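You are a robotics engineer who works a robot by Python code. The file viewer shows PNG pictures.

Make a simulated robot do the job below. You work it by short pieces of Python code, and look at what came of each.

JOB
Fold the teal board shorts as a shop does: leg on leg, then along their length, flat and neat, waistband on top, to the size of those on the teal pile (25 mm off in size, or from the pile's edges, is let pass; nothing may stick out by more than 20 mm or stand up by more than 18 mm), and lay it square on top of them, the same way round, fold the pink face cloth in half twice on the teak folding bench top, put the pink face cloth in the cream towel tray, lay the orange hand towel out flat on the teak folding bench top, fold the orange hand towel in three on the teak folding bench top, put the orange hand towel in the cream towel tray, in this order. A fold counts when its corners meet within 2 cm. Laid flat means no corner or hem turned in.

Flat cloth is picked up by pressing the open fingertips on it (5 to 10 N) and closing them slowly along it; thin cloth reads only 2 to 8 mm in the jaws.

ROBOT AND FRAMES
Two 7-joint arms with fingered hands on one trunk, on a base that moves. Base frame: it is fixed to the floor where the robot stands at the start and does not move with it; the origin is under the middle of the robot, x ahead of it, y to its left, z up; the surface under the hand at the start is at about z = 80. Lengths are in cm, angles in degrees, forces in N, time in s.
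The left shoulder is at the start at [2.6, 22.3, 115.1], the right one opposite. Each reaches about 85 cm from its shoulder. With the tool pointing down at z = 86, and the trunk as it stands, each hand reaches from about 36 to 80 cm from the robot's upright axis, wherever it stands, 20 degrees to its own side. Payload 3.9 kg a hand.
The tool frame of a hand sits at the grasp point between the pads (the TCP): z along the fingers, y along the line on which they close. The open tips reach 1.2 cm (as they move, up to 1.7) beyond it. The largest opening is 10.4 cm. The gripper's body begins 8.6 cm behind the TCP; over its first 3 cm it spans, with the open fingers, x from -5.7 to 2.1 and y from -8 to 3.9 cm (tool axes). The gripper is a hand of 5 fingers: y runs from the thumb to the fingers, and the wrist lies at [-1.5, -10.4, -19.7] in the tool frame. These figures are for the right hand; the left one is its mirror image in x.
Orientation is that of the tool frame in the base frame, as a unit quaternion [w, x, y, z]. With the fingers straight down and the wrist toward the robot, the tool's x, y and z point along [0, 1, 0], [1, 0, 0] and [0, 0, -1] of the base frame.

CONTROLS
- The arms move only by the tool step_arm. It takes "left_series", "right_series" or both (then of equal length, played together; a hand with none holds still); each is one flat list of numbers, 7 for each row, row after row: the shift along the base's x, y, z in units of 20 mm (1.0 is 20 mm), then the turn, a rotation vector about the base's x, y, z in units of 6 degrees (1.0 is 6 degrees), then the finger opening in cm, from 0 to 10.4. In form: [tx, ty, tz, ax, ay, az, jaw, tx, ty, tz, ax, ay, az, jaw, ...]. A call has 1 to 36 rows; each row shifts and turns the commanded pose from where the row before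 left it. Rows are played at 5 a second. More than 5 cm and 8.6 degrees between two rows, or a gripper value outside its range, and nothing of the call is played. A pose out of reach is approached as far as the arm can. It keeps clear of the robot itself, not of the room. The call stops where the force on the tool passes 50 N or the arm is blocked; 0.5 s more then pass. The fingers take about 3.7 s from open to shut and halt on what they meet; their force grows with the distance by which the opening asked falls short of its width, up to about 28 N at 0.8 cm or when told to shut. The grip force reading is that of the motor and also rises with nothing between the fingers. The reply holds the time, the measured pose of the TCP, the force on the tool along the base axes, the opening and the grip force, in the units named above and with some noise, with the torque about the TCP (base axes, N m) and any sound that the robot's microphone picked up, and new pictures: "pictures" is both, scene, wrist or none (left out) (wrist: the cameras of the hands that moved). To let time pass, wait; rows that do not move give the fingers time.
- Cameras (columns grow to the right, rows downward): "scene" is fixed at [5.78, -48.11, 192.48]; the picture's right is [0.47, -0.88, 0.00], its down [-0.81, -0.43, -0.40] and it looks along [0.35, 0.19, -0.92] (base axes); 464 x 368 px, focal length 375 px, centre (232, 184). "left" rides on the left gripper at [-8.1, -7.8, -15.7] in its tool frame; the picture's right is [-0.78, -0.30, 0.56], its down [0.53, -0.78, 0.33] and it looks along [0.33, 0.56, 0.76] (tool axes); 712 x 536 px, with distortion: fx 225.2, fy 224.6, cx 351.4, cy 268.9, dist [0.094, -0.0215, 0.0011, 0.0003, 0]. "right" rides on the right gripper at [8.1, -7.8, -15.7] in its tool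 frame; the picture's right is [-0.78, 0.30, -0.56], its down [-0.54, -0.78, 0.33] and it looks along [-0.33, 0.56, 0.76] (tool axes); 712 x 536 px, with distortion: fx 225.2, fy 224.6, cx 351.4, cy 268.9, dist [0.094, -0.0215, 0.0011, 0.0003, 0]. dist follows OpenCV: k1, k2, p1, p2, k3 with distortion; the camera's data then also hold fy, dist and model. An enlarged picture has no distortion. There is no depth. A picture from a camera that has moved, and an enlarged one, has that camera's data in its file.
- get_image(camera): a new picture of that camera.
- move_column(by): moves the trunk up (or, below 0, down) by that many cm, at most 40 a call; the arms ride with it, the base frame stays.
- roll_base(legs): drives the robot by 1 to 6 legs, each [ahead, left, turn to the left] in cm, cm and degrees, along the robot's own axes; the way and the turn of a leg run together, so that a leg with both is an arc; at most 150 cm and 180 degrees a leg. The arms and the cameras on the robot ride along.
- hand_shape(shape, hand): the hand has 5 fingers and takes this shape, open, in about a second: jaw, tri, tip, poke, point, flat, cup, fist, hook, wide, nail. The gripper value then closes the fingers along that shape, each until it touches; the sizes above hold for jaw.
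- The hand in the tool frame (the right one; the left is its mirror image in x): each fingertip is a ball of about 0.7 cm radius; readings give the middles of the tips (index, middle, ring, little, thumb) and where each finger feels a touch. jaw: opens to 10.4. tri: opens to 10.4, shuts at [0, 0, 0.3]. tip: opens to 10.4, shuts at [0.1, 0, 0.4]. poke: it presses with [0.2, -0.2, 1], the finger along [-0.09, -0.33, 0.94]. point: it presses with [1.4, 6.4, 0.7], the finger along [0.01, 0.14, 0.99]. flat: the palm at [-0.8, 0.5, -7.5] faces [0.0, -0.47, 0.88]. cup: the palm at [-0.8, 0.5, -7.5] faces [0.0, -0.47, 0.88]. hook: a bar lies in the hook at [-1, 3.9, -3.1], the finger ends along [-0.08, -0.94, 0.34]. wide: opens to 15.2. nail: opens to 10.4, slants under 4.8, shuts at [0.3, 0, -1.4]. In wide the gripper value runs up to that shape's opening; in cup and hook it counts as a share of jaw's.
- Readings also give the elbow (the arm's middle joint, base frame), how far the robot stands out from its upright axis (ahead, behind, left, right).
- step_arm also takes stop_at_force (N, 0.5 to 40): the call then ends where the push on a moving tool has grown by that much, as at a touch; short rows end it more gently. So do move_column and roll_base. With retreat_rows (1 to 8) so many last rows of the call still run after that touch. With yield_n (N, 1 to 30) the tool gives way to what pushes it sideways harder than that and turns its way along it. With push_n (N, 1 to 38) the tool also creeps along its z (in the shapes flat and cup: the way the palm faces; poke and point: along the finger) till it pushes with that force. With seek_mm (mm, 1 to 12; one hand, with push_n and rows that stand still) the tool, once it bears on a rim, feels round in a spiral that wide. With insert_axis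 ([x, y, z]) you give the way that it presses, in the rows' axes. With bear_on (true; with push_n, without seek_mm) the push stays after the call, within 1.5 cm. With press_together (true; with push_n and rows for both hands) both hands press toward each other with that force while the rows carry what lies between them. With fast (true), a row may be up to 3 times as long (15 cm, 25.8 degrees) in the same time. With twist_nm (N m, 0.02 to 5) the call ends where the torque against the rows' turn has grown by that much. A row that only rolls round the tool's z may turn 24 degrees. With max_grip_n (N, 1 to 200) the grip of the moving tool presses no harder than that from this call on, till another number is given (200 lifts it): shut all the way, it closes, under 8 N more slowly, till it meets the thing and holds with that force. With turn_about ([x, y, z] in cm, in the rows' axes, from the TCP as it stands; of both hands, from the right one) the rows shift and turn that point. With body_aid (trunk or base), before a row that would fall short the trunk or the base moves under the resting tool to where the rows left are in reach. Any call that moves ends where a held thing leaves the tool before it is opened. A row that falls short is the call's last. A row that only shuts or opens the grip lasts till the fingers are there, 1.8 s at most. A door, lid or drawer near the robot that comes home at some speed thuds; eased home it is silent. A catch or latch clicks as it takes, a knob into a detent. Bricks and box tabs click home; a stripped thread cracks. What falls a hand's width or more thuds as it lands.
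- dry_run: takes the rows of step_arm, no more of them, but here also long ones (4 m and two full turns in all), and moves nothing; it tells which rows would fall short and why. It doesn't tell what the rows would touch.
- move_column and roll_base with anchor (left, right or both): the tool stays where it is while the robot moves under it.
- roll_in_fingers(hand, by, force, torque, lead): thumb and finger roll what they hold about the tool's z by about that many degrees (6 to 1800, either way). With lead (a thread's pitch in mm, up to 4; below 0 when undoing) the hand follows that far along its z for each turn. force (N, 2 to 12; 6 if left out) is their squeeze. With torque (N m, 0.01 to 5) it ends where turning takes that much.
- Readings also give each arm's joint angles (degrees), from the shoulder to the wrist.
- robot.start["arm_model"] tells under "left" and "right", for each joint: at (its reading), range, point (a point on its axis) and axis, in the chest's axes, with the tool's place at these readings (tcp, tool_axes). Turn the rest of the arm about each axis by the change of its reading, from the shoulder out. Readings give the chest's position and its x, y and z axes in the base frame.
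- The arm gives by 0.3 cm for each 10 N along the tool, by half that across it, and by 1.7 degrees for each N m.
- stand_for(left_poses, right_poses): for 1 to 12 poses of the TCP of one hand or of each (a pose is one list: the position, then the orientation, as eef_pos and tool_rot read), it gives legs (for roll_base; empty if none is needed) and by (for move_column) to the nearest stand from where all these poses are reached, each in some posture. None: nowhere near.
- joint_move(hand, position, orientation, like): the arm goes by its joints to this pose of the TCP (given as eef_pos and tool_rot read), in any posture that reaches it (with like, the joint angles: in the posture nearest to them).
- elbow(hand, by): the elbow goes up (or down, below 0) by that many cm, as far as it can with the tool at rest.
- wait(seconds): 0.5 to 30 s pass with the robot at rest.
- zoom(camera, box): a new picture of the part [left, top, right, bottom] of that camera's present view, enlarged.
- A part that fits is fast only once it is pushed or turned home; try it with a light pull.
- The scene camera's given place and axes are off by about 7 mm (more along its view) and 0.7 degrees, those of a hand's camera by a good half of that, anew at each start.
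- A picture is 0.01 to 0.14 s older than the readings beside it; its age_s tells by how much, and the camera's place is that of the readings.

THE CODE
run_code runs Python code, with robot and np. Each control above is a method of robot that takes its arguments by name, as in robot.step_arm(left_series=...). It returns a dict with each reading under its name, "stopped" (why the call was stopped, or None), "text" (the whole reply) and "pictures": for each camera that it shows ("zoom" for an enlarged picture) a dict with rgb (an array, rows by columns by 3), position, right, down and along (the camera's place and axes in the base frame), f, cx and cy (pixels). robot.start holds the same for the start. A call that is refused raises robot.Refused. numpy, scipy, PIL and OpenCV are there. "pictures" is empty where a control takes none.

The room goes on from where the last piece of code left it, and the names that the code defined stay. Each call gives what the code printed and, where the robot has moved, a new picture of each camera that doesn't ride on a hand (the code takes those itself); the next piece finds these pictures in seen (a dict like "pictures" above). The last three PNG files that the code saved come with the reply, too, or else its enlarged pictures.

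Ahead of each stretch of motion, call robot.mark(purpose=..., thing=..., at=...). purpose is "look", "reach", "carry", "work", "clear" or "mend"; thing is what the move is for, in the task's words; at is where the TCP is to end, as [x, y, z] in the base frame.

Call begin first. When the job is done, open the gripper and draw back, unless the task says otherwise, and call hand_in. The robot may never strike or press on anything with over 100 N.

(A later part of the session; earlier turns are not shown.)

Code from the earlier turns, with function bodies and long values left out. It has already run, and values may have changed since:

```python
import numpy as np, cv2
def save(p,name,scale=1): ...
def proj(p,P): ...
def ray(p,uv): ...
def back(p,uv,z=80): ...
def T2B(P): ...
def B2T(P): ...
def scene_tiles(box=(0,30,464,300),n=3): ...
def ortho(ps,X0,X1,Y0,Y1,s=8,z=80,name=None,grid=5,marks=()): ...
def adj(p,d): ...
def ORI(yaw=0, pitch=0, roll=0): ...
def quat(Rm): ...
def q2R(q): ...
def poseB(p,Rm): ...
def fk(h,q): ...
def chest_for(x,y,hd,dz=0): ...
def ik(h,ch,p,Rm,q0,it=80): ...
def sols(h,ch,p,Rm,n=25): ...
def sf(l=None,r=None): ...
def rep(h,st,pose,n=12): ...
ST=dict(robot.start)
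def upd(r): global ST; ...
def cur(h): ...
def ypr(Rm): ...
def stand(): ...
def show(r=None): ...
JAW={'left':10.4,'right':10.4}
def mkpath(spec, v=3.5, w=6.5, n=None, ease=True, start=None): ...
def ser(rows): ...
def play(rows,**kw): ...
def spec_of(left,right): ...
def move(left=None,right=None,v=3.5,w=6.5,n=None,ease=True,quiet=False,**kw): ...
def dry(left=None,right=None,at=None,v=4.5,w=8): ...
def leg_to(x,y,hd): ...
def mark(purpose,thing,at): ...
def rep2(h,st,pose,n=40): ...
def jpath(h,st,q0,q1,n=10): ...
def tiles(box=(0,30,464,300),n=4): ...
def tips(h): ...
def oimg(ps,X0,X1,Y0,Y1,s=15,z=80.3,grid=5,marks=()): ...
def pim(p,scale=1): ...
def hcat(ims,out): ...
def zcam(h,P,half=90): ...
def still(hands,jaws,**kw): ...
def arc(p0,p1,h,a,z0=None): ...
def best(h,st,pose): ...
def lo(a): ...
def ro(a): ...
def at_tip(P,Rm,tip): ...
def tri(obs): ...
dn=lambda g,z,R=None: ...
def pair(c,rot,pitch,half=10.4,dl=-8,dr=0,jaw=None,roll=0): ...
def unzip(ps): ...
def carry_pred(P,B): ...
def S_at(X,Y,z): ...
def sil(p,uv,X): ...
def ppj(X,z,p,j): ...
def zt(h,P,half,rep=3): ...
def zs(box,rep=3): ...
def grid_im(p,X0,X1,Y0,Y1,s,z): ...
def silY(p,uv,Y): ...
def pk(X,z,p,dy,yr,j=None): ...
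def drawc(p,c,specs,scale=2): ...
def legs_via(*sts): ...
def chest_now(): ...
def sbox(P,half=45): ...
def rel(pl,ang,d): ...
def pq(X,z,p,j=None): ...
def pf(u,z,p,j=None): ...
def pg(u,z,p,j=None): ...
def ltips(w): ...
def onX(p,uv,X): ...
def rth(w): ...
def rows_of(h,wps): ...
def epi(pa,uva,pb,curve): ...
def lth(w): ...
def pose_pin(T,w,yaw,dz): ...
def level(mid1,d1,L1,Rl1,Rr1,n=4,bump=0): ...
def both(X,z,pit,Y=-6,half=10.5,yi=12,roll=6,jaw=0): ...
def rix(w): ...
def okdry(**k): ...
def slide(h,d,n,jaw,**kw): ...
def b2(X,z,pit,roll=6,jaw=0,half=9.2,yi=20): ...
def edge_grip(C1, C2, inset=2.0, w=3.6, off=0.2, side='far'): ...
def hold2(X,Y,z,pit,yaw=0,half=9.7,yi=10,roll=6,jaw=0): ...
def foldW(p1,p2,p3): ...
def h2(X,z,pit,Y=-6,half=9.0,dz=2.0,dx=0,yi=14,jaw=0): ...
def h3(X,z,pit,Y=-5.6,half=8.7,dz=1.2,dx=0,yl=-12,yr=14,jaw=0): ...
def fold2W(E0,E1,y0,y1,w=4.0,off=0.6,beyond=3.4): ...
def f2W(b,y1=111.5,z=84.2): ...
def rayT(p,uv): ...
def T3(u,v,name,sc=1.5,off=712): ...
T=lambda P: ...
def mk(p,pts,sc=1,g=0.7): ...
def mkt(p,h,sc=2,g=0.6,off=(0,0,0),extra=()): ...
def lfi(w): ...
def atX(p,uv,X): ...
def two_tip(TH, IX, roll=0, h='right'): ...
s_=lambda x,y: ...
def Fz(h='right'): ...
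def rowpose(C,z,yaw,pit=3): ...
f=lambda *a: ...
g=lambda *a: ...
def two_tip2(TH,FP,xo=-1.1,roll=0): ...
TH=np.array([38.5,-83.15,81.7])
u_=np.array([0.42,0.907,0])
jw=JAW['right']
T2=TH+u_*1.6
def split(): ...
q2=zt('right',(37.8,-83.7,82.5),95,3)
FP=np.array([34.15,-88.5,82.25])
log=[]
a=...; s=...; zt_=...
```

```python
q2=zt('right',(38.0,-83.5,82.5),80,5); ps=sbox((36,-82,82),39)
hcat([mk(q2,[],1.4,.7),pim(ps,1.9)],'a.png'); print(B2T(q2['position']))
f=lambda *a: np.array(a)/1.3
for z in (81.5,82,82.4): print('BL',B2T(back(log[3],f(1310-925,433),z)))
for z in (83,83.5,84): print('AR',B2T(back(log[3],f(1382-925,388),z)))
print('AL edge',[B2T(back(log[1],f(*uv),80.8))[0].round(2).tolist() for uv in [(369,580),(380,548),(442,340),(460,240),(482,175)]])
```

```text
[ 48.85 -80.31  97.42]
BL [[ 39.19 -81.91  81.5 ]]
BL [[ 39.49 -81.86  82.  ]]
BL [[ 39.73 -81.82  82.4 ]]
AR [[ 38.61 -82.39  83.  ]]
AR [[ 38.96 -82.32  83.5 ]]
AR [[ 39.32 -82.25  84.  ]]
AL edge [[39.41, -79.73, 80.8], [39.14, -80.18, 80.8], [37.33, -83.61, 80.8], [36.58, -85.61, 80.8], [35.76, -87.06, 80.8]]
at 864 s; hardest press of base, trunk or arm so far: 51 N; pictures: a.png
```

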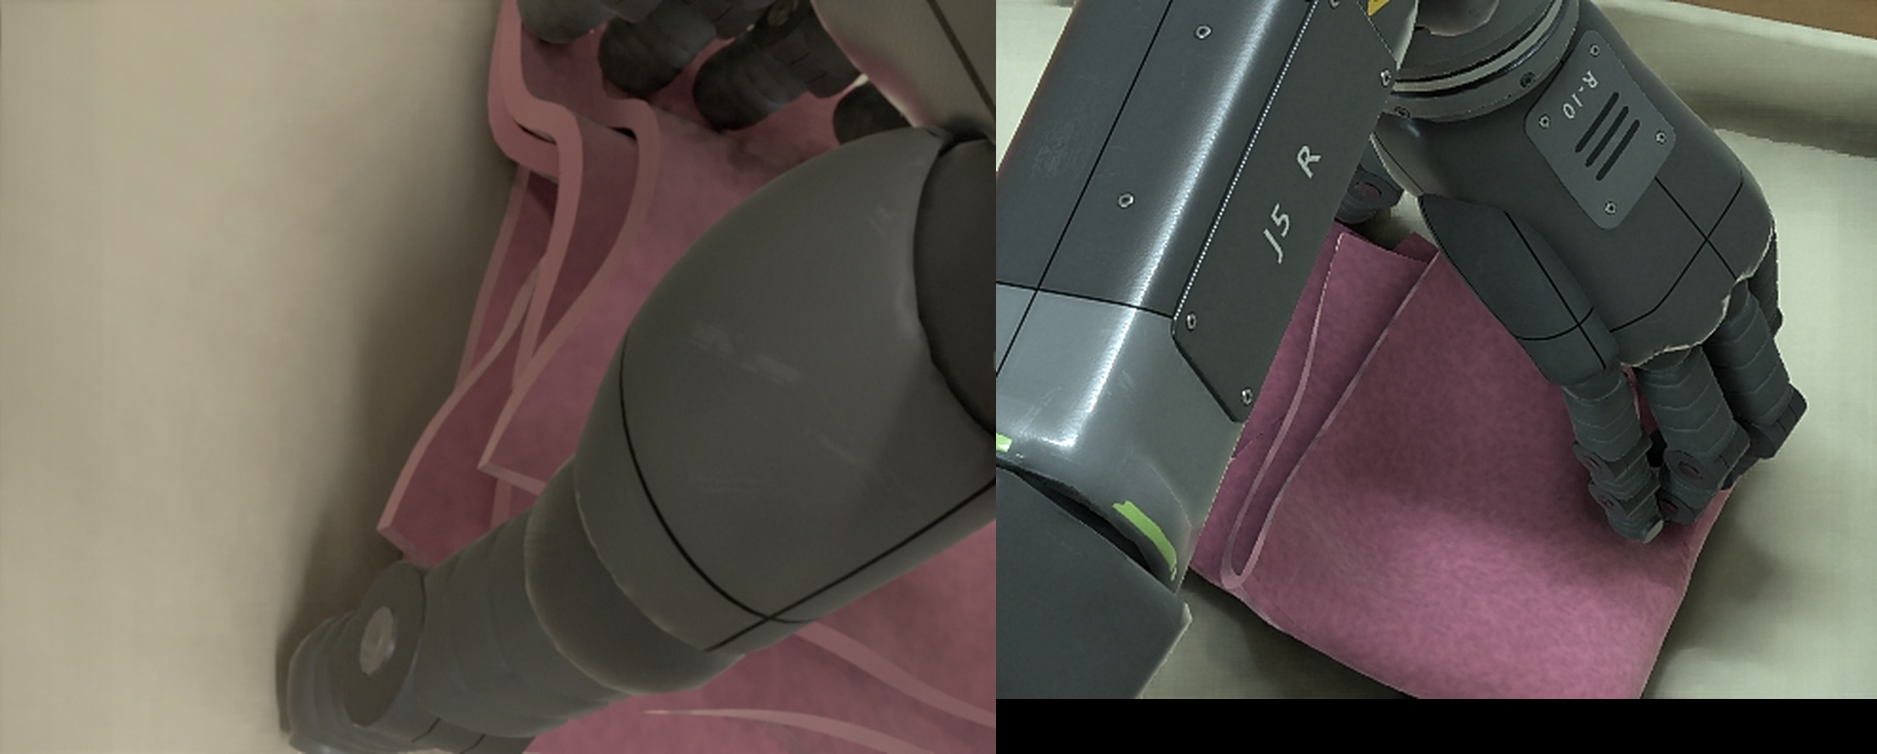

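```python
p,Rm=cur('right')
mark('clear','pink face cloth',p+[1,0,4])
move(right=[(p+[0.5,0,1.2],Rm,None),(p+[1.2,-0.5,4.2],ORI(-118,14,0),None)],v=1.0)
q2=zt('right',(37.0,-83.0,82.5),100,5); ps=sbox((34,-82,82),39)
hcat([mk(q2,[],1.4,.7),pim(ps,1.9)],'a.png')
```

```text
stopped: None
t 865.2 stand [  5.42 -11.3    8.4 ] chest z 115.8
left [54.45 18.51 86.83] ypr [-48.2  30.6   0.4] w 2.85 gf 0.0 F [-0.5 -0.1 -0.2] elb [13. 36. 96.] q [ 29  47 -24  90 104 -50 -58]
right [ 38.75 -84.94  86.1 ] ypr [-118.1   13.1    0.3] w 8.96 gf 0.0 F [ 1.3  0.7 -0.2] elb [ 15. -63. 104.] q [  -9   68   19   76   18 -103  101]
at 865 s; hardest press of base, trunk or arm so far: 51 N; pictures: scene, a.png
```

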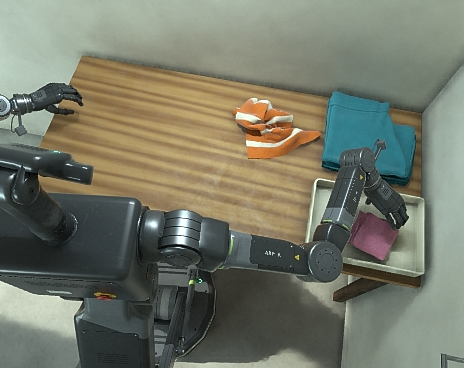

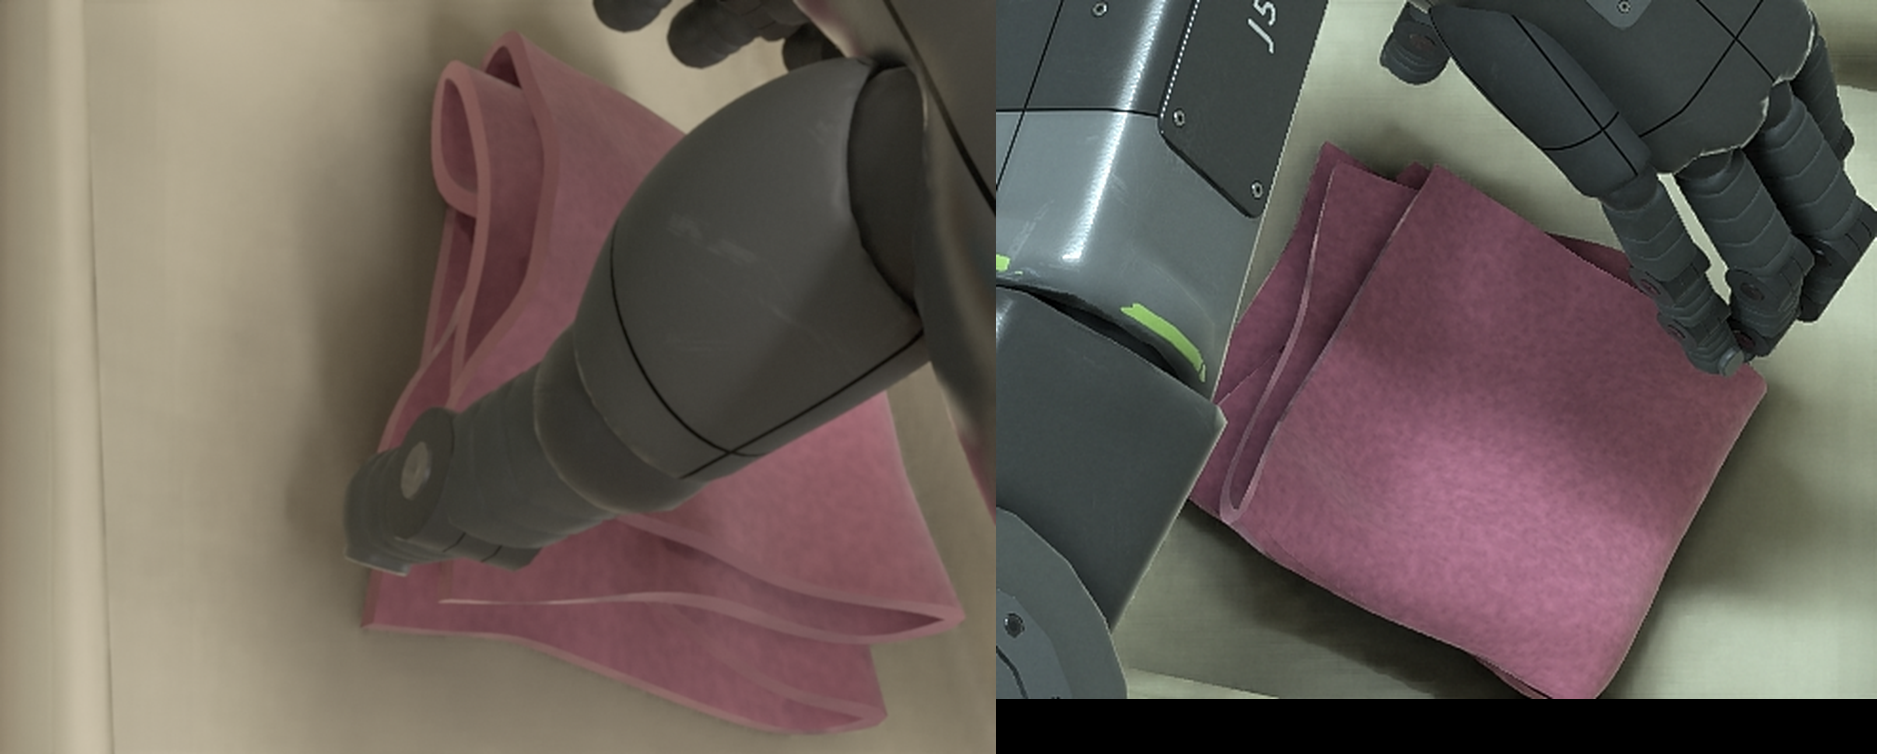

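```python
qE=zt('right',(32,-78.5,82.5),75,5)
hcat([mk(qE,[],1.4,.7),oimg([ps],22,42,-93,-72,s=35,z=83,grid=1)],'a.png'); print(B2T(qE['position']),stand())
```

```text
[ 51.05 -78.78  99.72] [  5.42 -11.3    8.4 ]
at 865 s; hardest press of base, trunk or arm so far: 51 N; pictures: a.png
```

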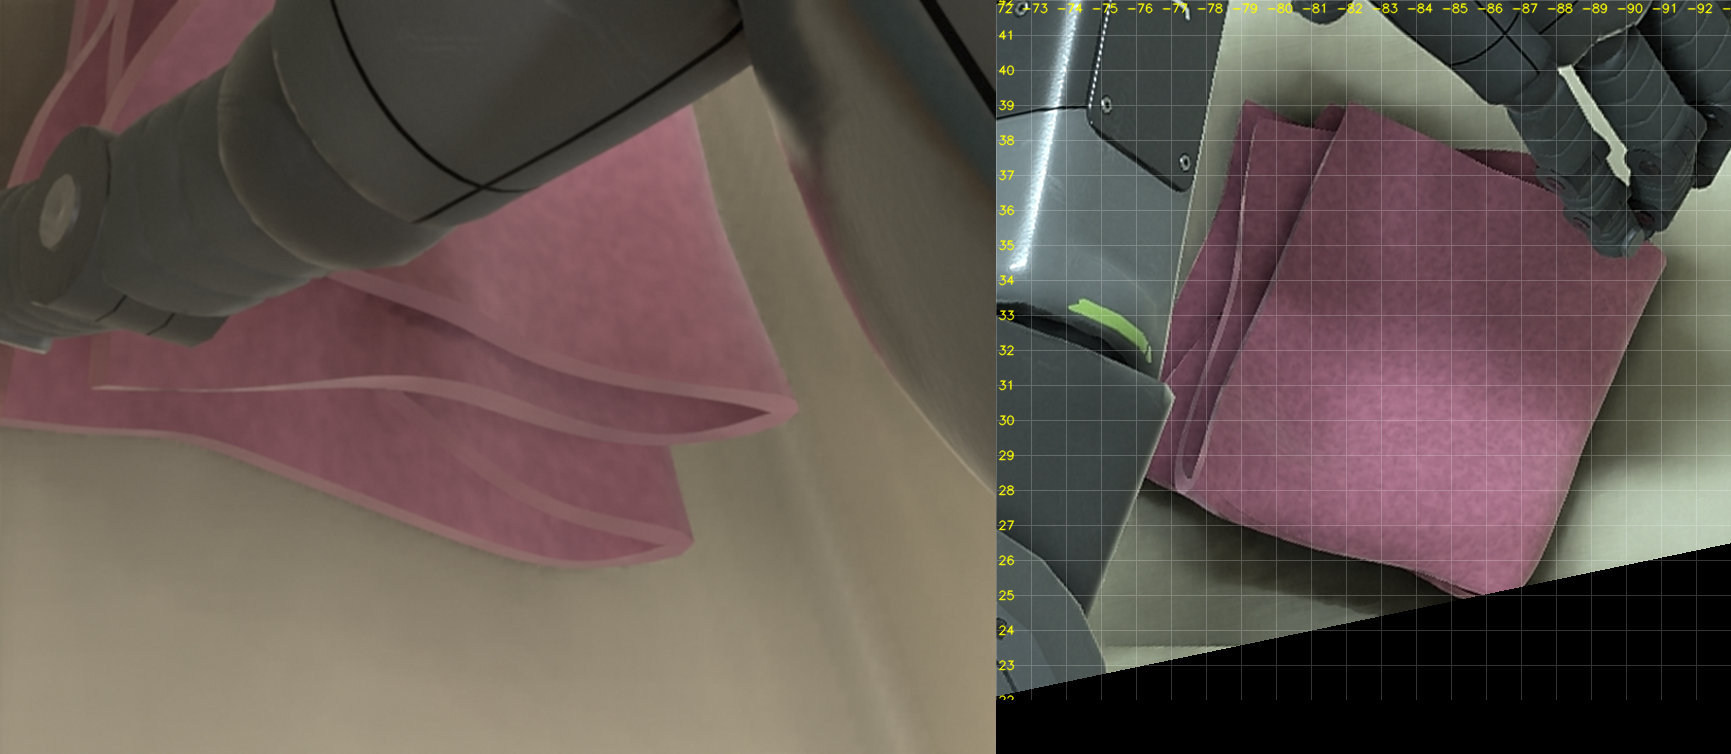

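```python
h=lambda *a: np.array(a)/1.4
def sc(pts,z=83): return np.array([proj(ps,T2B(np.array([x,y,z]))) for x,y in pts])
cB=sc([(38.4,-79.4),(36,-79.05),(34,-78.85),(33,-78.55),(31,-77.75),(29.5,-77.25),(28.3,-77.2)])
cA=sc([(39,-82.1),(36,-80.8),(33,-79.5),(31,-78.5),(29.5,-78.0),(28.3,-77.7)])
for uv in [(100,388),(300,385),(420,380),(520,405),(620,435),(720,432)]: print('B',epi(qE,h(*uv),ps,cB))
for uv in [(350,283),(450,318),(550,365),(650,388),(750,400)]: print('A',epi(qE,h(*uv),ps,cA))
print('Blow',[B2T(back(qE,h(*uv),81.9))[0].round(2).tolist() for uv in [(405,400),(470,460),(560,512)]])
print('Alow',[B2T(back(qE,h(*uv),80.8))[0].round(2).tolist() for uv in [(190,440),(350,495),(550,565)]])
```

```text
B (array([ 38.54, -79.63,  82.05]), [0.1, 0.1], array([177.,  93.]))
B (array([ 33.68, -79.19,  80.26]), [0.1, 0.1], array([151., 189.]))
B (array([ 33.99, -78.84,  83.03]), [0.4, 0.0], array([161., 167.]))
B (array([ 32.3 , -78.24,  83.17]), [0.0, 0.1], array([148., 195.]))
B (array([ 30.5 , -77.53,  83.29]), [0.0, 0.1], array([132., 225.]))
B (array([ 35.76, -77.7 ,  88.76]), [0.1, 0.1], array([177.,  93.]))
A (array([ 34.64, -80.22,  82.82]), [0.3, 0.3], array([188., 161.]))
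A (array([ 33.01, -79.51,  82.97]), [0.3, 0.0], array([173., 188.]))
A (array([ 31.29, -78.63,  83.06]), [0.3, 0.2], array([153., 216.]))
A (array([ 29.79, -78.  ,  83.53]), [0.0, 0.1], array([142., 239.]))
A (array([ 28.72, -77.53,  84.41]), [0.0, 0.1], array([136., 253.]))
Blow [[33.23, -78.66, 81.9], [32.25, -77.71, 81.9], [30.66, -76.74, 81.9]]
Alow [[36.34, -78.84, 80.8], [33.69, -77.67, 80.8], [29.97, -76.01, 80.8]]
at 865 s; hardest press of base, trunk or arm so far: 51 N; pictures: none, as the robot has not moved
```

```python
FG=np.array([31.6,-81.2,83.5]); RG=ORI(-108,12,3); wj=3.3
g=at_tip(FG,RG,lfi(wj)); print(g[0],g[0]+RG@rth(wj))
W=[((33,-80,87.5),RG,wj),(g[0]+[0,0,2.5],RG,wj),(*g,wj)]
if okdry(right=W):
    mark('mend','pink face cloth',g[0])
    move(right=W[:2],v=1.5,n=9,quiet=True); move(right=W[2:],v=0.8,stop_at_force=3)
    print(tips('right').round(2))
    q2=zt('right',(32.5,-78.5,83),70,3); hcat([mk(q2,[],1.8,.7)],'a.png')
```

```text
[ 32.32 -78.93  83.37] [ 33.05 -76.72  82.59]
stopped: None
t 869.1 stand [  5.42 -11.3    8.4 ] chest z 115.83
left [54.39 18.53 86.84] ypr [-48.2  30.6   0.4] w 2.85 gf 0.0 F [-0.4  0.  -0.1] elb [13. 36. 96.] q [ 29  47 -24  90 104 -50 -58]
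right [ 32.35 -78.86  83.39] ypr [-108.2   12.2    3.1] w 3.52 gf 0.8 F [0.8 0.6 0.2] elb [  4. -61.  99.] q [ -34   51   41  104   11 -101   98]
[[ 32.25 -81.17  83.58]
 [ 30.54 -80.8   83.46]
 [ 29.16 -79.69  83.57]
 [ 27.68 -79.29  84.75]
 [ 33.3  -76.55  82.68]]
at 869 s; hardest press of base, trunk or arm so far: 51 N; pictures: scene, a.png
```

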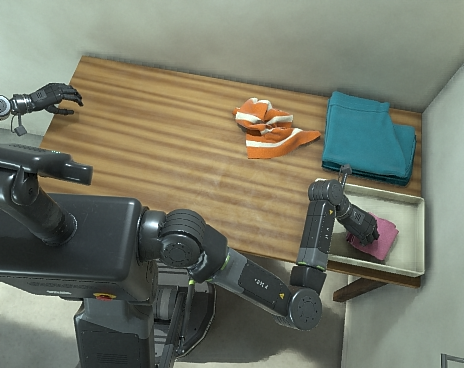

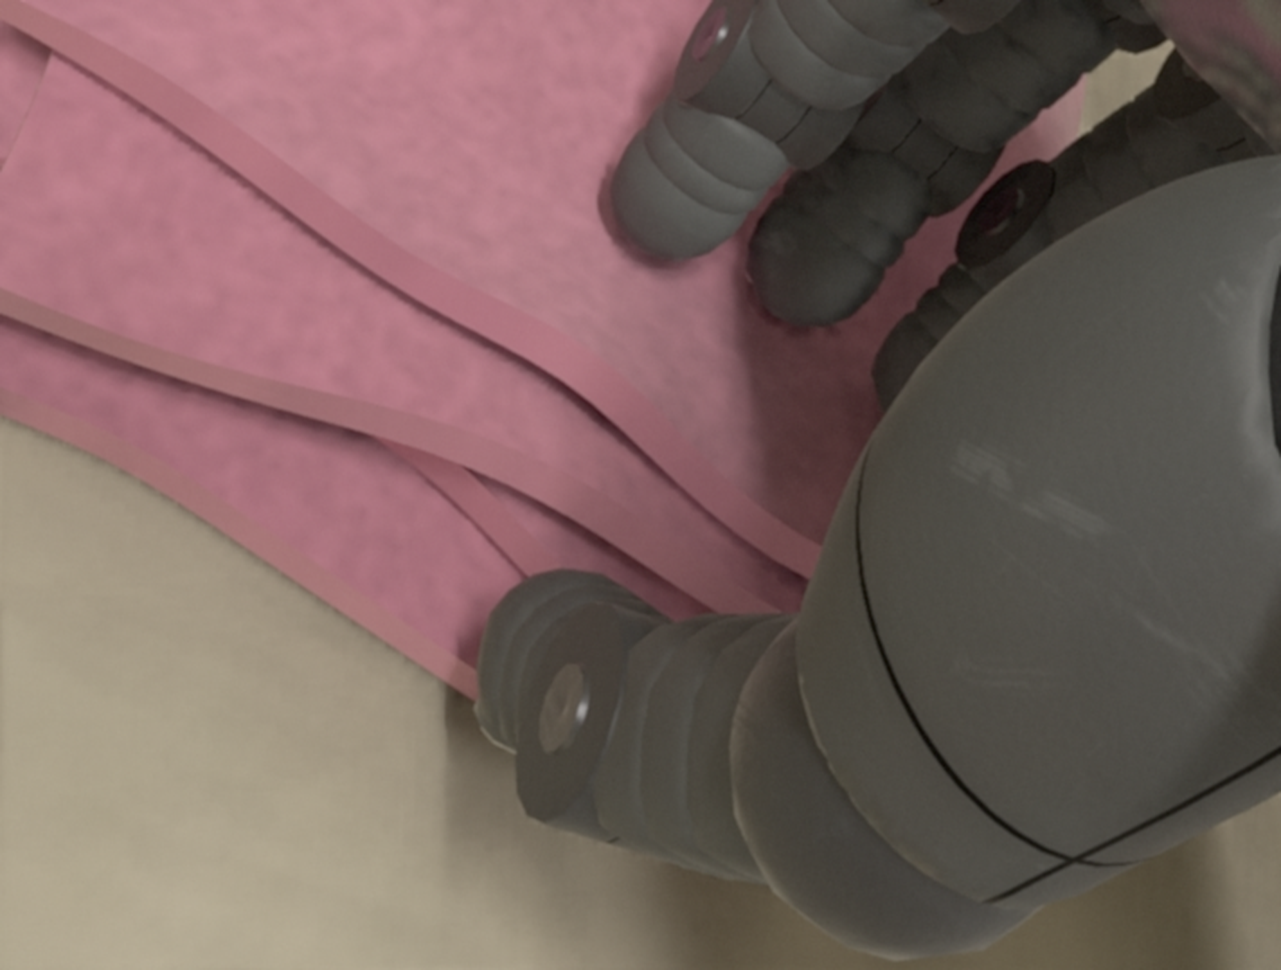

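```python
t=tips('right'); FG=t[0]*0.65+t[1]*0.35+[0,0,0.1]
W=[(*at_tip(FG,ORI(-108,p_i,3),lfi(w_)),j_) for p_i,w_,j_ in [(17,3.1,3.1),(21,2.4,2.4),(23,1.7,1.7),(22,1.1,1.1),(22,0.7,0)]]
move(right=W,n=9,ease=False,max_grip_n=10,quiet=True); still(['right'],[0,0])
q1=zt('right',(32.5,-79.5,83),80,1)
p,Rm=cur('right'); move(right=[(p+[0,-0.8,4],Rm,0)],v=1.0)
q2=zt('right',(33,-80,84),110,2); hcat([mk(q1,[],1.3,.7),mk(q2,[],1.3,.7)],'a.png')
```

```text
stopped: None
t 874.2 stand [  5.42 -11.3    8.4 ] chest z 115.8
left [54.4  18.53 86.85] ypr [-48.2  30.6   0.4] w 2.85 gf 0.0 F [-0.3 -0.  -0.1] elb [13. 36. 96.] q [ 29  47 -24  90 104 -50 -58]
right [ 31.99 -80.84  87.56] ypr [-107.6   22.     3. ] w 0.83 gf 10.1 F [ 1.2  0.9 -0.3] elb [  5. -62. 101.] q [ -38   54   42  106    5 -104   98]
at 874 s; hardest press of base, trunk or arm so far: 51 N; pictures: scene, a.png
```

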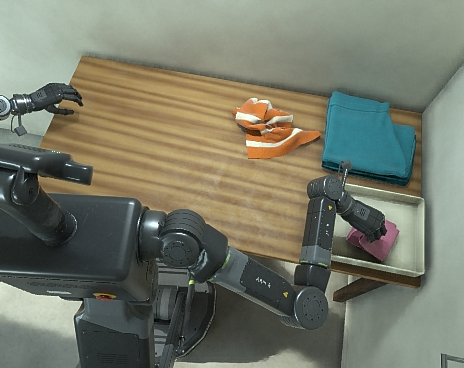

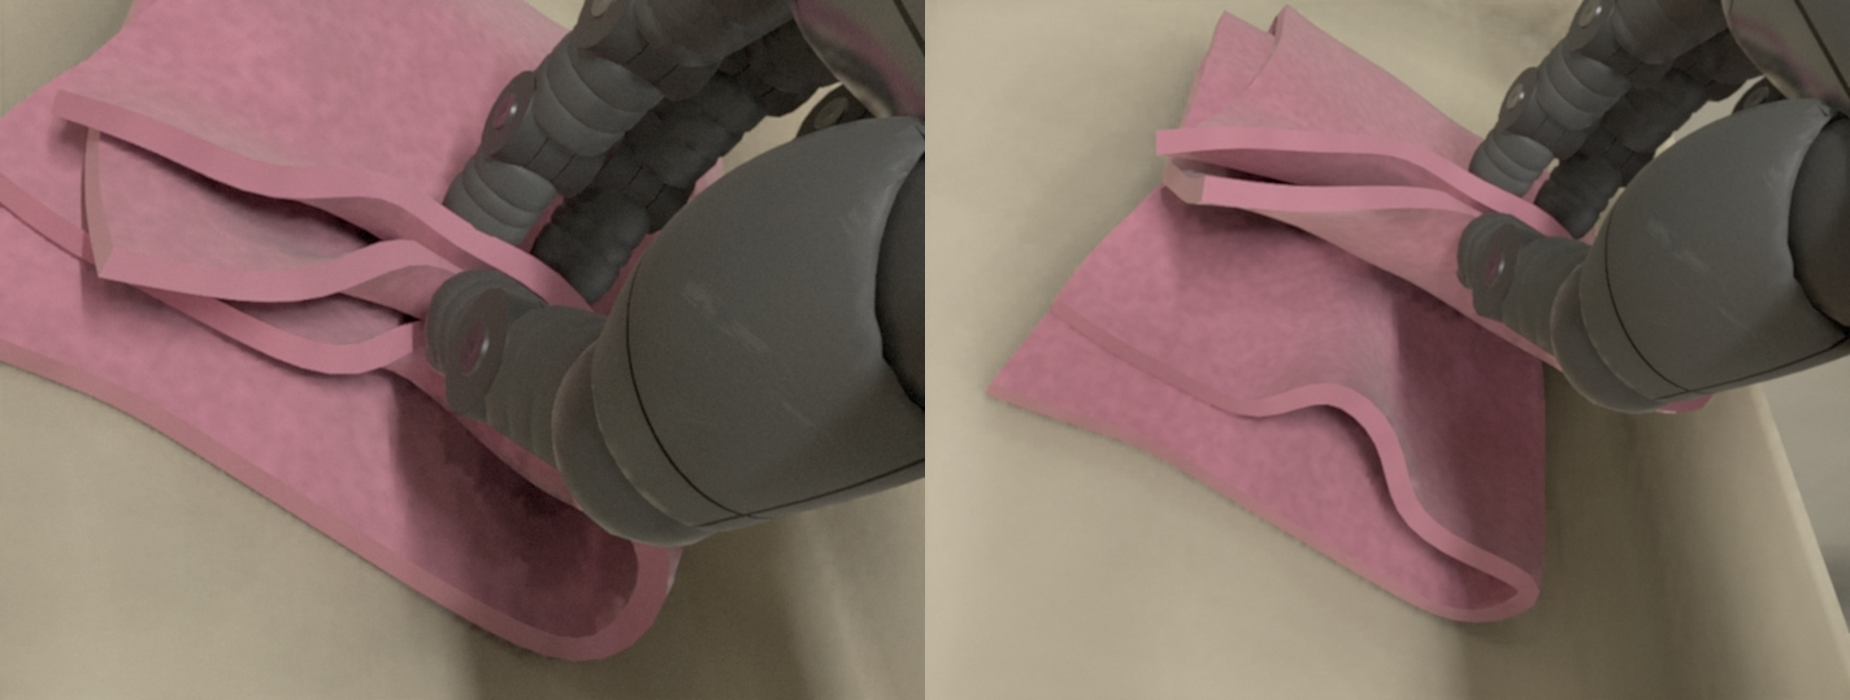

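```python
W=[((31.5,-84,96),ORI(-106,18,3),0),((33,-82,106),ORI(-98,18,2),0),((37,-76,111),ORI(-80,18,0),0),((44,-50,111),ORI(-30,12,0),0),((50,-27,110),ORI(40,8,0),0),((55.5,-20,107),ORI(90,6,2),0)]
ok=okdry(right=W+[((55.5,-5,90),ORI(90,6,2),0),((55.5,6,82.5),ORI(90,3,2),0)])
if ok:
    mark('mend','pink face cloth',(55.5,6,82.5))
    move(right=W,v=3.3,w=7)
    qa=zt('left',(54,-20,95),130,1); ps=sbox((54,-20,92),60)
    hcat([mk(qa,[],1.3,.7),pim(ps,2)],'a.png')
```

```text
rows 20 right hand would fall short: row 18, 19, 20 (row 18: joint 1, 2 at its end (1 is at the shoulder); short by 5.3 cm and 0.0 degrees; another posture of the arm reaches the last pose; with body_aid the robot looks for a place from which the rows are in reach)
at 874 s; hardest press of base, trunk or arm so far: 51 N; pictures: scene
```

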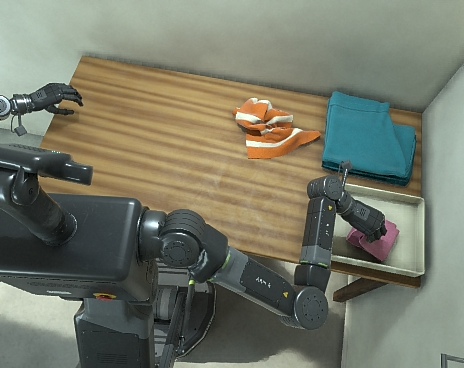

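```python
for pit,zz in ((50,109),(60,109),(40,108)):
    W=[((31.5,-84,96),ORI(-106,32,3),0),((33,-82,105),ORI(-98,pit,2),0),((37,-76,zz),ORI(-80,pit,0),0),((46,-50,zz),ORI(-30,pit,0),0),((52,-27,zz-1),ORI(35,pit-10,0),0),((55.5,-20,105.5),ORI(85,30,2),0)]
    print(pit,okdry(right=W+[((55.5,-5,90),ORI(90,12,2),0),((55.5,6,82.5),ORI(90,3,2),0)]))
```

```text
rows 20 right hand would fall short: row 5, 6, 7, 8, 9, 10, 11, 12, 13, 14, 15, 16, 17, 18, 19, 20 (row 5: joint 4 at its end (1 is at the shoulder); short by 0.8 cm and 1.0 degrees; another posture of the arm reaches the last pose; with body_aid the robot looks for a place from which the rows are in reach)

50 False
rows 21 right hand would fall short: row 6, 7, 8, 9, 10, 11, 12, 13, 14, 15, 16, 17, 18, 19, 20, 21 (row 6: joint 4 at its end (1 is at the shoulder); short by 3.2 cm and 5.0 degrees; another posture of the arm reaches the last pose; with body_aid the robot looks for a place from which the rows are in reach)

60 False
rows 20 right hand would fall short: row 6, 7, 8, 9, 10, 11, 12, 13, 14, 15, 16, 17, 18, 19, 20 (row 6: joint 4 at its end (1 is at the shoulder); short by 8.2 cm and 14.0 degrees; another posture of the arm reaches the last pose; with body_aid the robot looks for a place from which the rows are in reach)

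40 False
at 874 s; hardest press of base, trunk or arm so far: 51 N; pictures: scene
```

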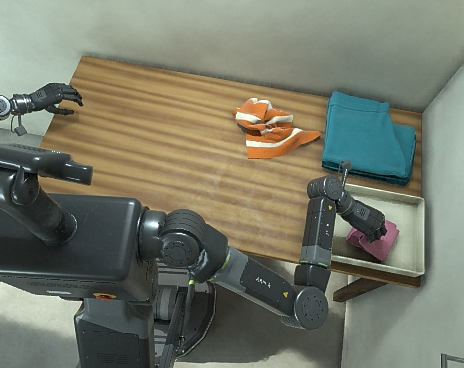

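```python
base=[((32,-84,96),ORI(-106,18,3),0),((34,-84,106),ORI(-98,18,2),0),((39,-78,110),ORI(-80,18,0),0)]
for name,mid in {'a':[((48,-52,110),ORI(-25,15,0),0),((54,-30,107),ORI(45,25,0),0),((55.5,-22,105),ORI(85,30,2),0)],
                 'b':[((50,-55,110),ORI(-15,22,0),0),((55,-33,108),ORI(50,35,0),0),((55.5,-22,105),ORI(85,38,2),0)],
                 'c':[((46,-52,108),ORI(-20,10,0),0),((52,-32,104),ORI(50,20,0),0),((55.5,-22,103),ORI(88,28,2),0)]}.items():
    print(name,okdry(right=base+mid+[((55.5,-9,91),ORI(90,18,2),0),((55.5,2,82.5),ORI(90,6,2),0)]))
```

```text
a True
b True
c True
at 874 s; hardest press of base, trunk or arm so far: 51 N; pictures: scene
```

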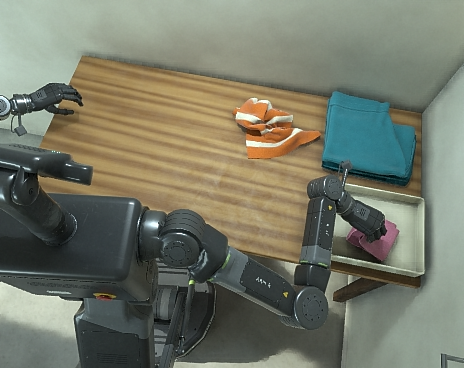

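```python
W=base+[((47,-52,110.5),ORI(-25,15,0),0),((53,-29,108.5),ORI(45,25,0),0),((55.5,-21,105.5),ORI(88,30,2),0)]
if okdry(right=W+[((55.5,-8,91),ORI(90,18,2),0),((55.5,3,82.5),ORI(90,6,2),0)]):
    mark('mend','pink face cloth',(55.5,3,82.5))
    move(right=W,v=3.3,w=7)
    qa=zt('left',(54,-20,93),110,1); ps=sbox((54,-20,92),60)
    hcat([mk(qa,[((55,-21,z),'cyan') for z in (105,100,95,90,85,80)],1.3,.7),pim(ps,2)],'a.png')
```

```text
rows 19 right hand would fall short: row 15, 16, 17, 18, 19 (row 15: joint 1, 5 at its end (1 is at the shoulder); short by 0.4 cm and 2.0 degrees; another posture of the arm reaches the last pose; with body_aid the robot looks for a place from which the rows are in reach)
at 874 s; hardest press of base, trunk or arm so far: 51 N; pictures: scene
```

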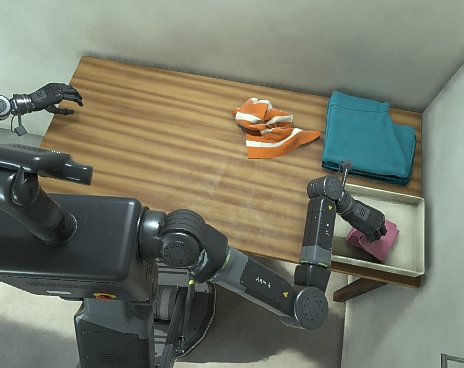

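```python
W=base+[((49,-55,110),ORI(-15,24,0),0),((53.5,-32,108),ORI(48,36,0),0),((55.5,-21.5,105),ORI(85,38,2),0)]
if okdry(right=W+[((55.5,-8,91),ORI(90,18,2),0),((55.5,3,82.5),ORI(90,6,2),0)]):
    mark('mend','pink face cloth',(55.5,3,82.5))
    move(right=W,v=3.3,w=7)
    qa=zt('left',(54,-20,93),110,1); ps=sbox((54,-20,92),60)
    hcat([mk(qa,[((55,-21,z),'cyan') for z in (105,100,95,90,85,80)],1.3,.7),pim(ps,2)],'a.png')
```

```text
stopped: None
t 882.8 stand [  5.42 -11.3    8.4 ] chest z 115.8
left [54.53 18.62 86.73] ypr [-48.2  30.6   0.2] w 2.85 gf 0.0 F [ 0.3 -0.1  0. ] elb [13. 36. 96.] q [ 29  47 -24  90 104 -50 -58]
right [ 55.53 -21.6  104.96] ypr [84.6 37.7  2. ] w 0.8 gf 9.7 F [ 1.4  0.5 -0.7] elb [ 32. -53.  99.] q [ 45  45 -19  95 115 -72 -48]
at 883 s; hardest press of base, trunk or arm so far: 51 N; pictures: scene, a.png
```

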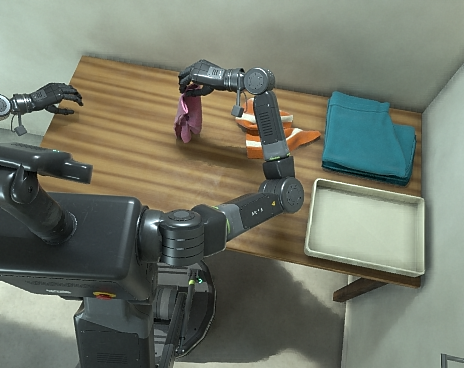

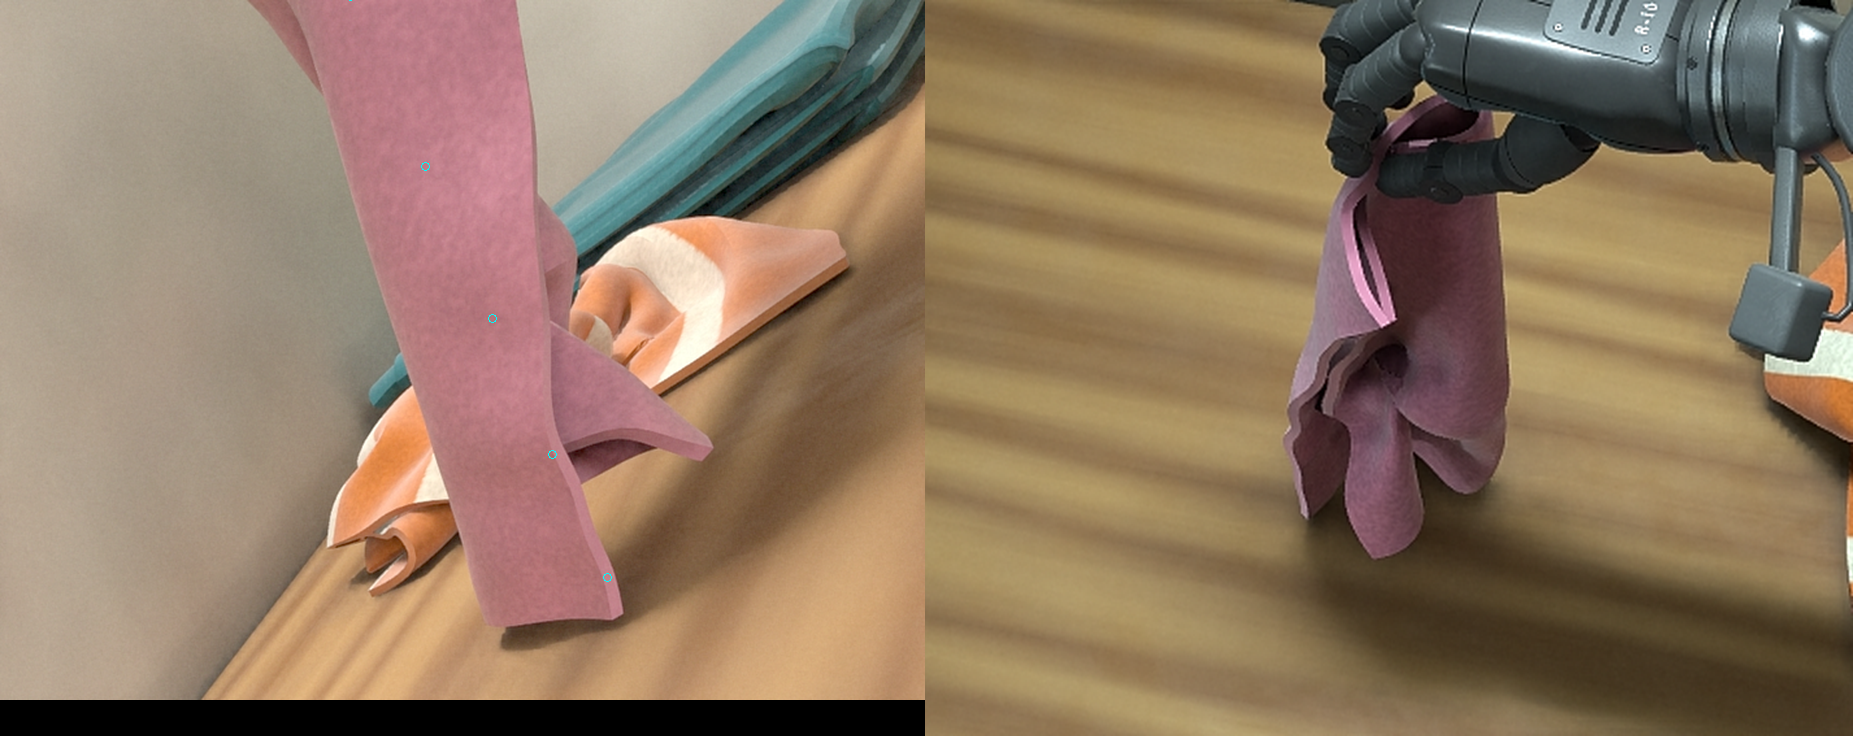

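```python
W=[((55.5,-16,103),ORI(88,33,2),0),((55.5,-8,95.5),ORI(90,22,2),0),((55.5,-1,88.5),ORI(90,12,2),0),((55.5,4,84.5),ORI(90,5,2),0)]
move(right=W,v=2.2,w=5)
qa=zt('left',(55,-5,82),120,1); qb=zt('right',(55,-8,81),200,1); ps=sbox((55,-7,81),50)
hcat([mk(qa,[],1.3,.7),pim(ps,2)],'a.png'); mk(qb,[],1.3).save('b.png')
```

```text
stopped: None
t 888.5 stand [  5.42 -11.3    8.4 ] chest z 115.8
left [54.52 18.72 86.7 ] ypr [-48.2  30.6   0.2] w 2.85 gf 0.1 F [ 0.3 -0.1  0. ] elb [13. 36. 96.] q [ 29  48 -24  90 104 -49 -58]
right [55.46  4.08 84.51] ypr [90.5  5.1  1.9] w 0.7 gf 10.2 F [ 1.   0.7 -0.1] elb [ 39. -32.  99.] q [ 60   9 -57  70  76 -67 -37]
at 889 s; hardest press of base, trunk or arm so far: 51 N; pictures: scene, a.png, b.png
```

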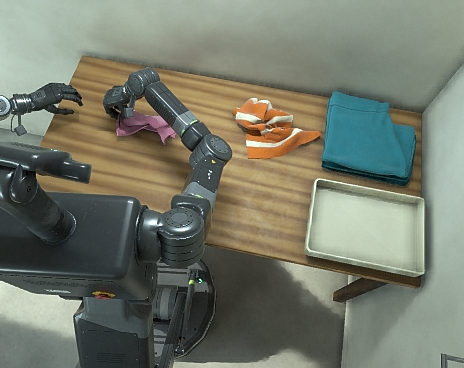

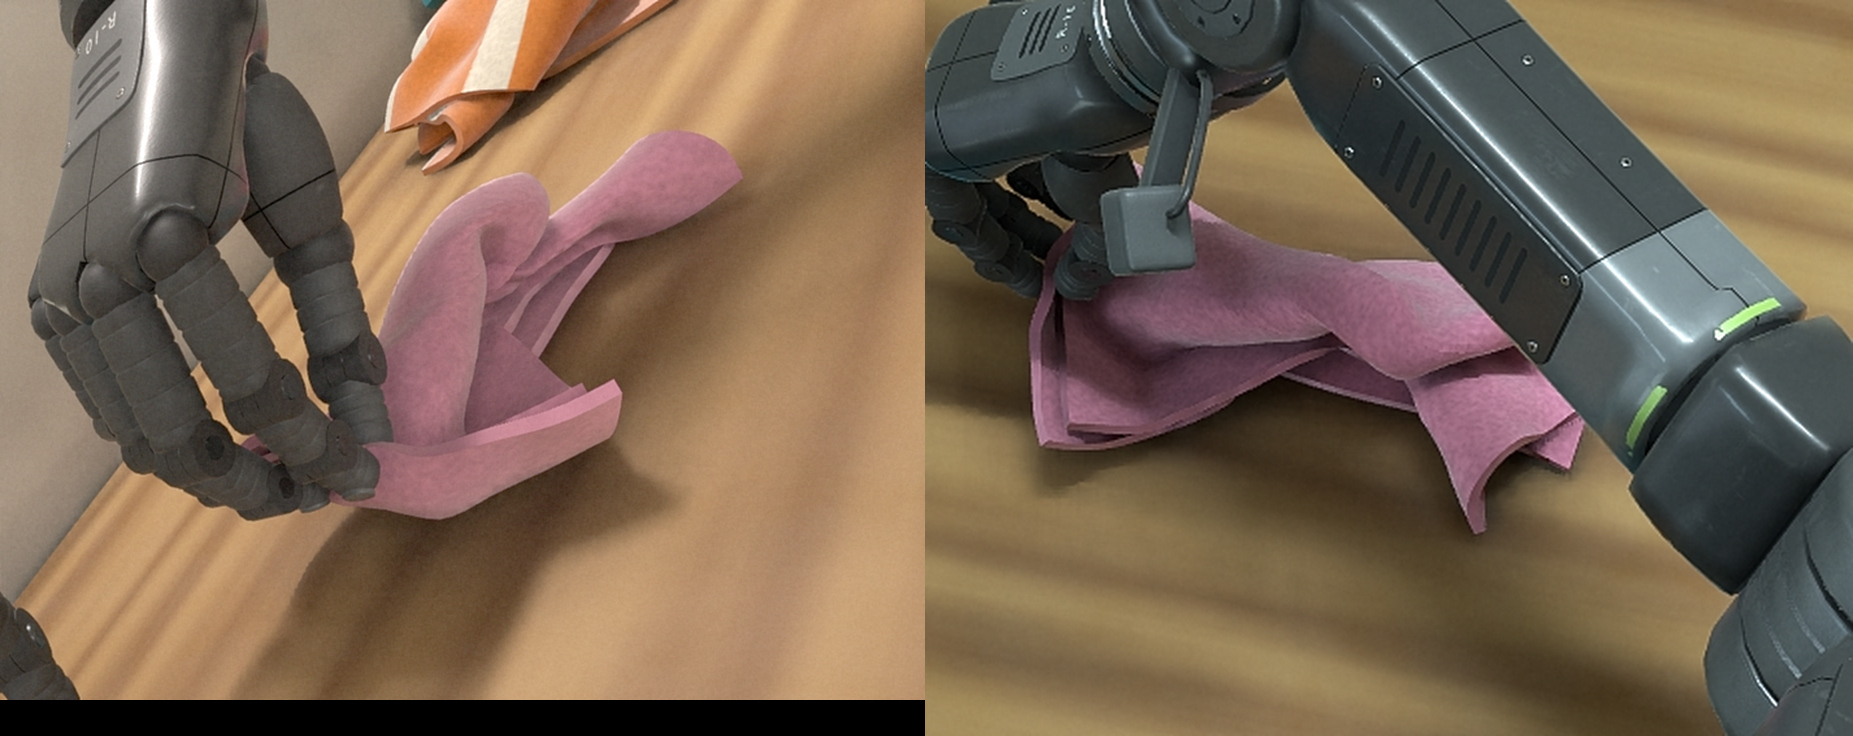

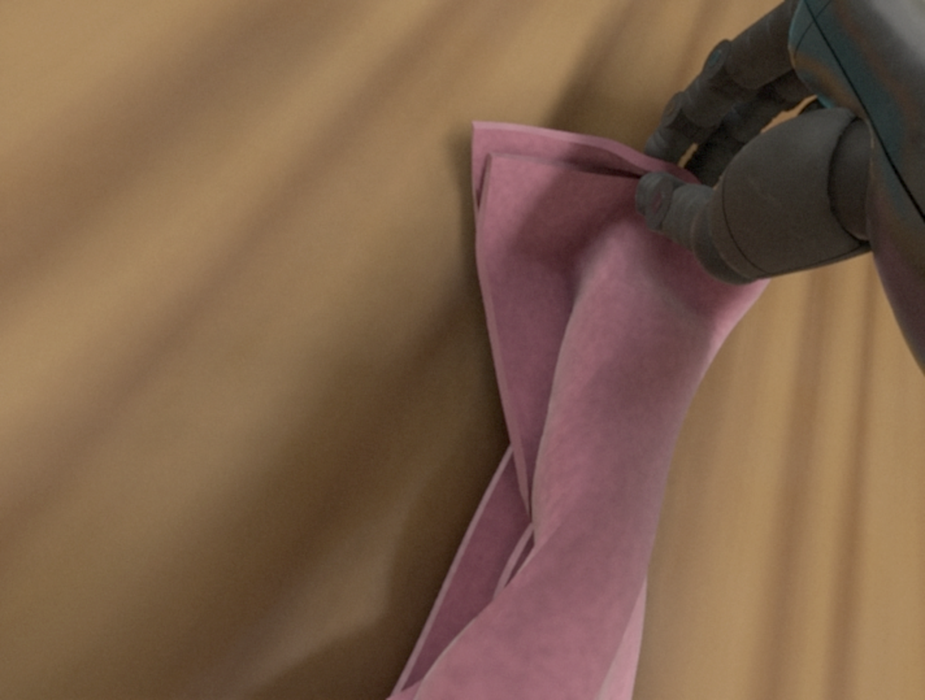

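```python
RR=ORI(90,0,2); TH=np.array([55.5,5.0,81.8])
move(right=[(*at_tip(TH,RR,rth(0.5)),0)],v=1.0,stop_at_force=3,quiet=True)
TH=tips('right')[4]; print(TH)
W=[(*at_tip(TH,ORI(90,p_i,2),rth(w_)),w_) for p_i,w_ in [(3,2.0),(6,4.0)]]
move(right=W,n=6,ease=False,quiet=True)
p,Rm=cur('right')
move(right=[(p+[0,0,3],Rm,4),((58,-3,92),ORI(60,10,0),4),((57,-20,94),ORI(35,15,0),4)],v=3,w=7)
qa=zt('left',(55,-5,82),110,2); qb=zt('right',(55,-8,81),170,2); ps=sbox((55,-6,81),50)
hcat([mk(qa,[],1.3,.7),mk(qb,[],1.3)],'a.png'); hcat([pim(ps,2),oimg([ps],42,68,-22,12,s=28,z=81,grid=2)],'b.png')
```

```text
[55.23  5.47 81.87]
stopped: None
t 895.2 stand [  5.42 -11.3    8.4 ] chest z 115.85
left [54.51 18.64 86.73] ypr [-48.2  30.6   0.2] w 2.85 gf 0.0 F [ 0.4 -0.   0.1] elb [13. 36. 96.] q [ 29  47 -24  90 104 -50 -58]
right [ 56.96 -20.05  94.04] ypr [35.1 14.8  0. ] w 3.97 gf 0.0 F [ 1.4  1.  -0.3] elb [ 30. -54.  99.] q [ 44  48 -39 121  44 -66  27]
at 895 s; hardest press of base, trunk or arm so far: 51 N; pictures: scene, a.png, b.png
```

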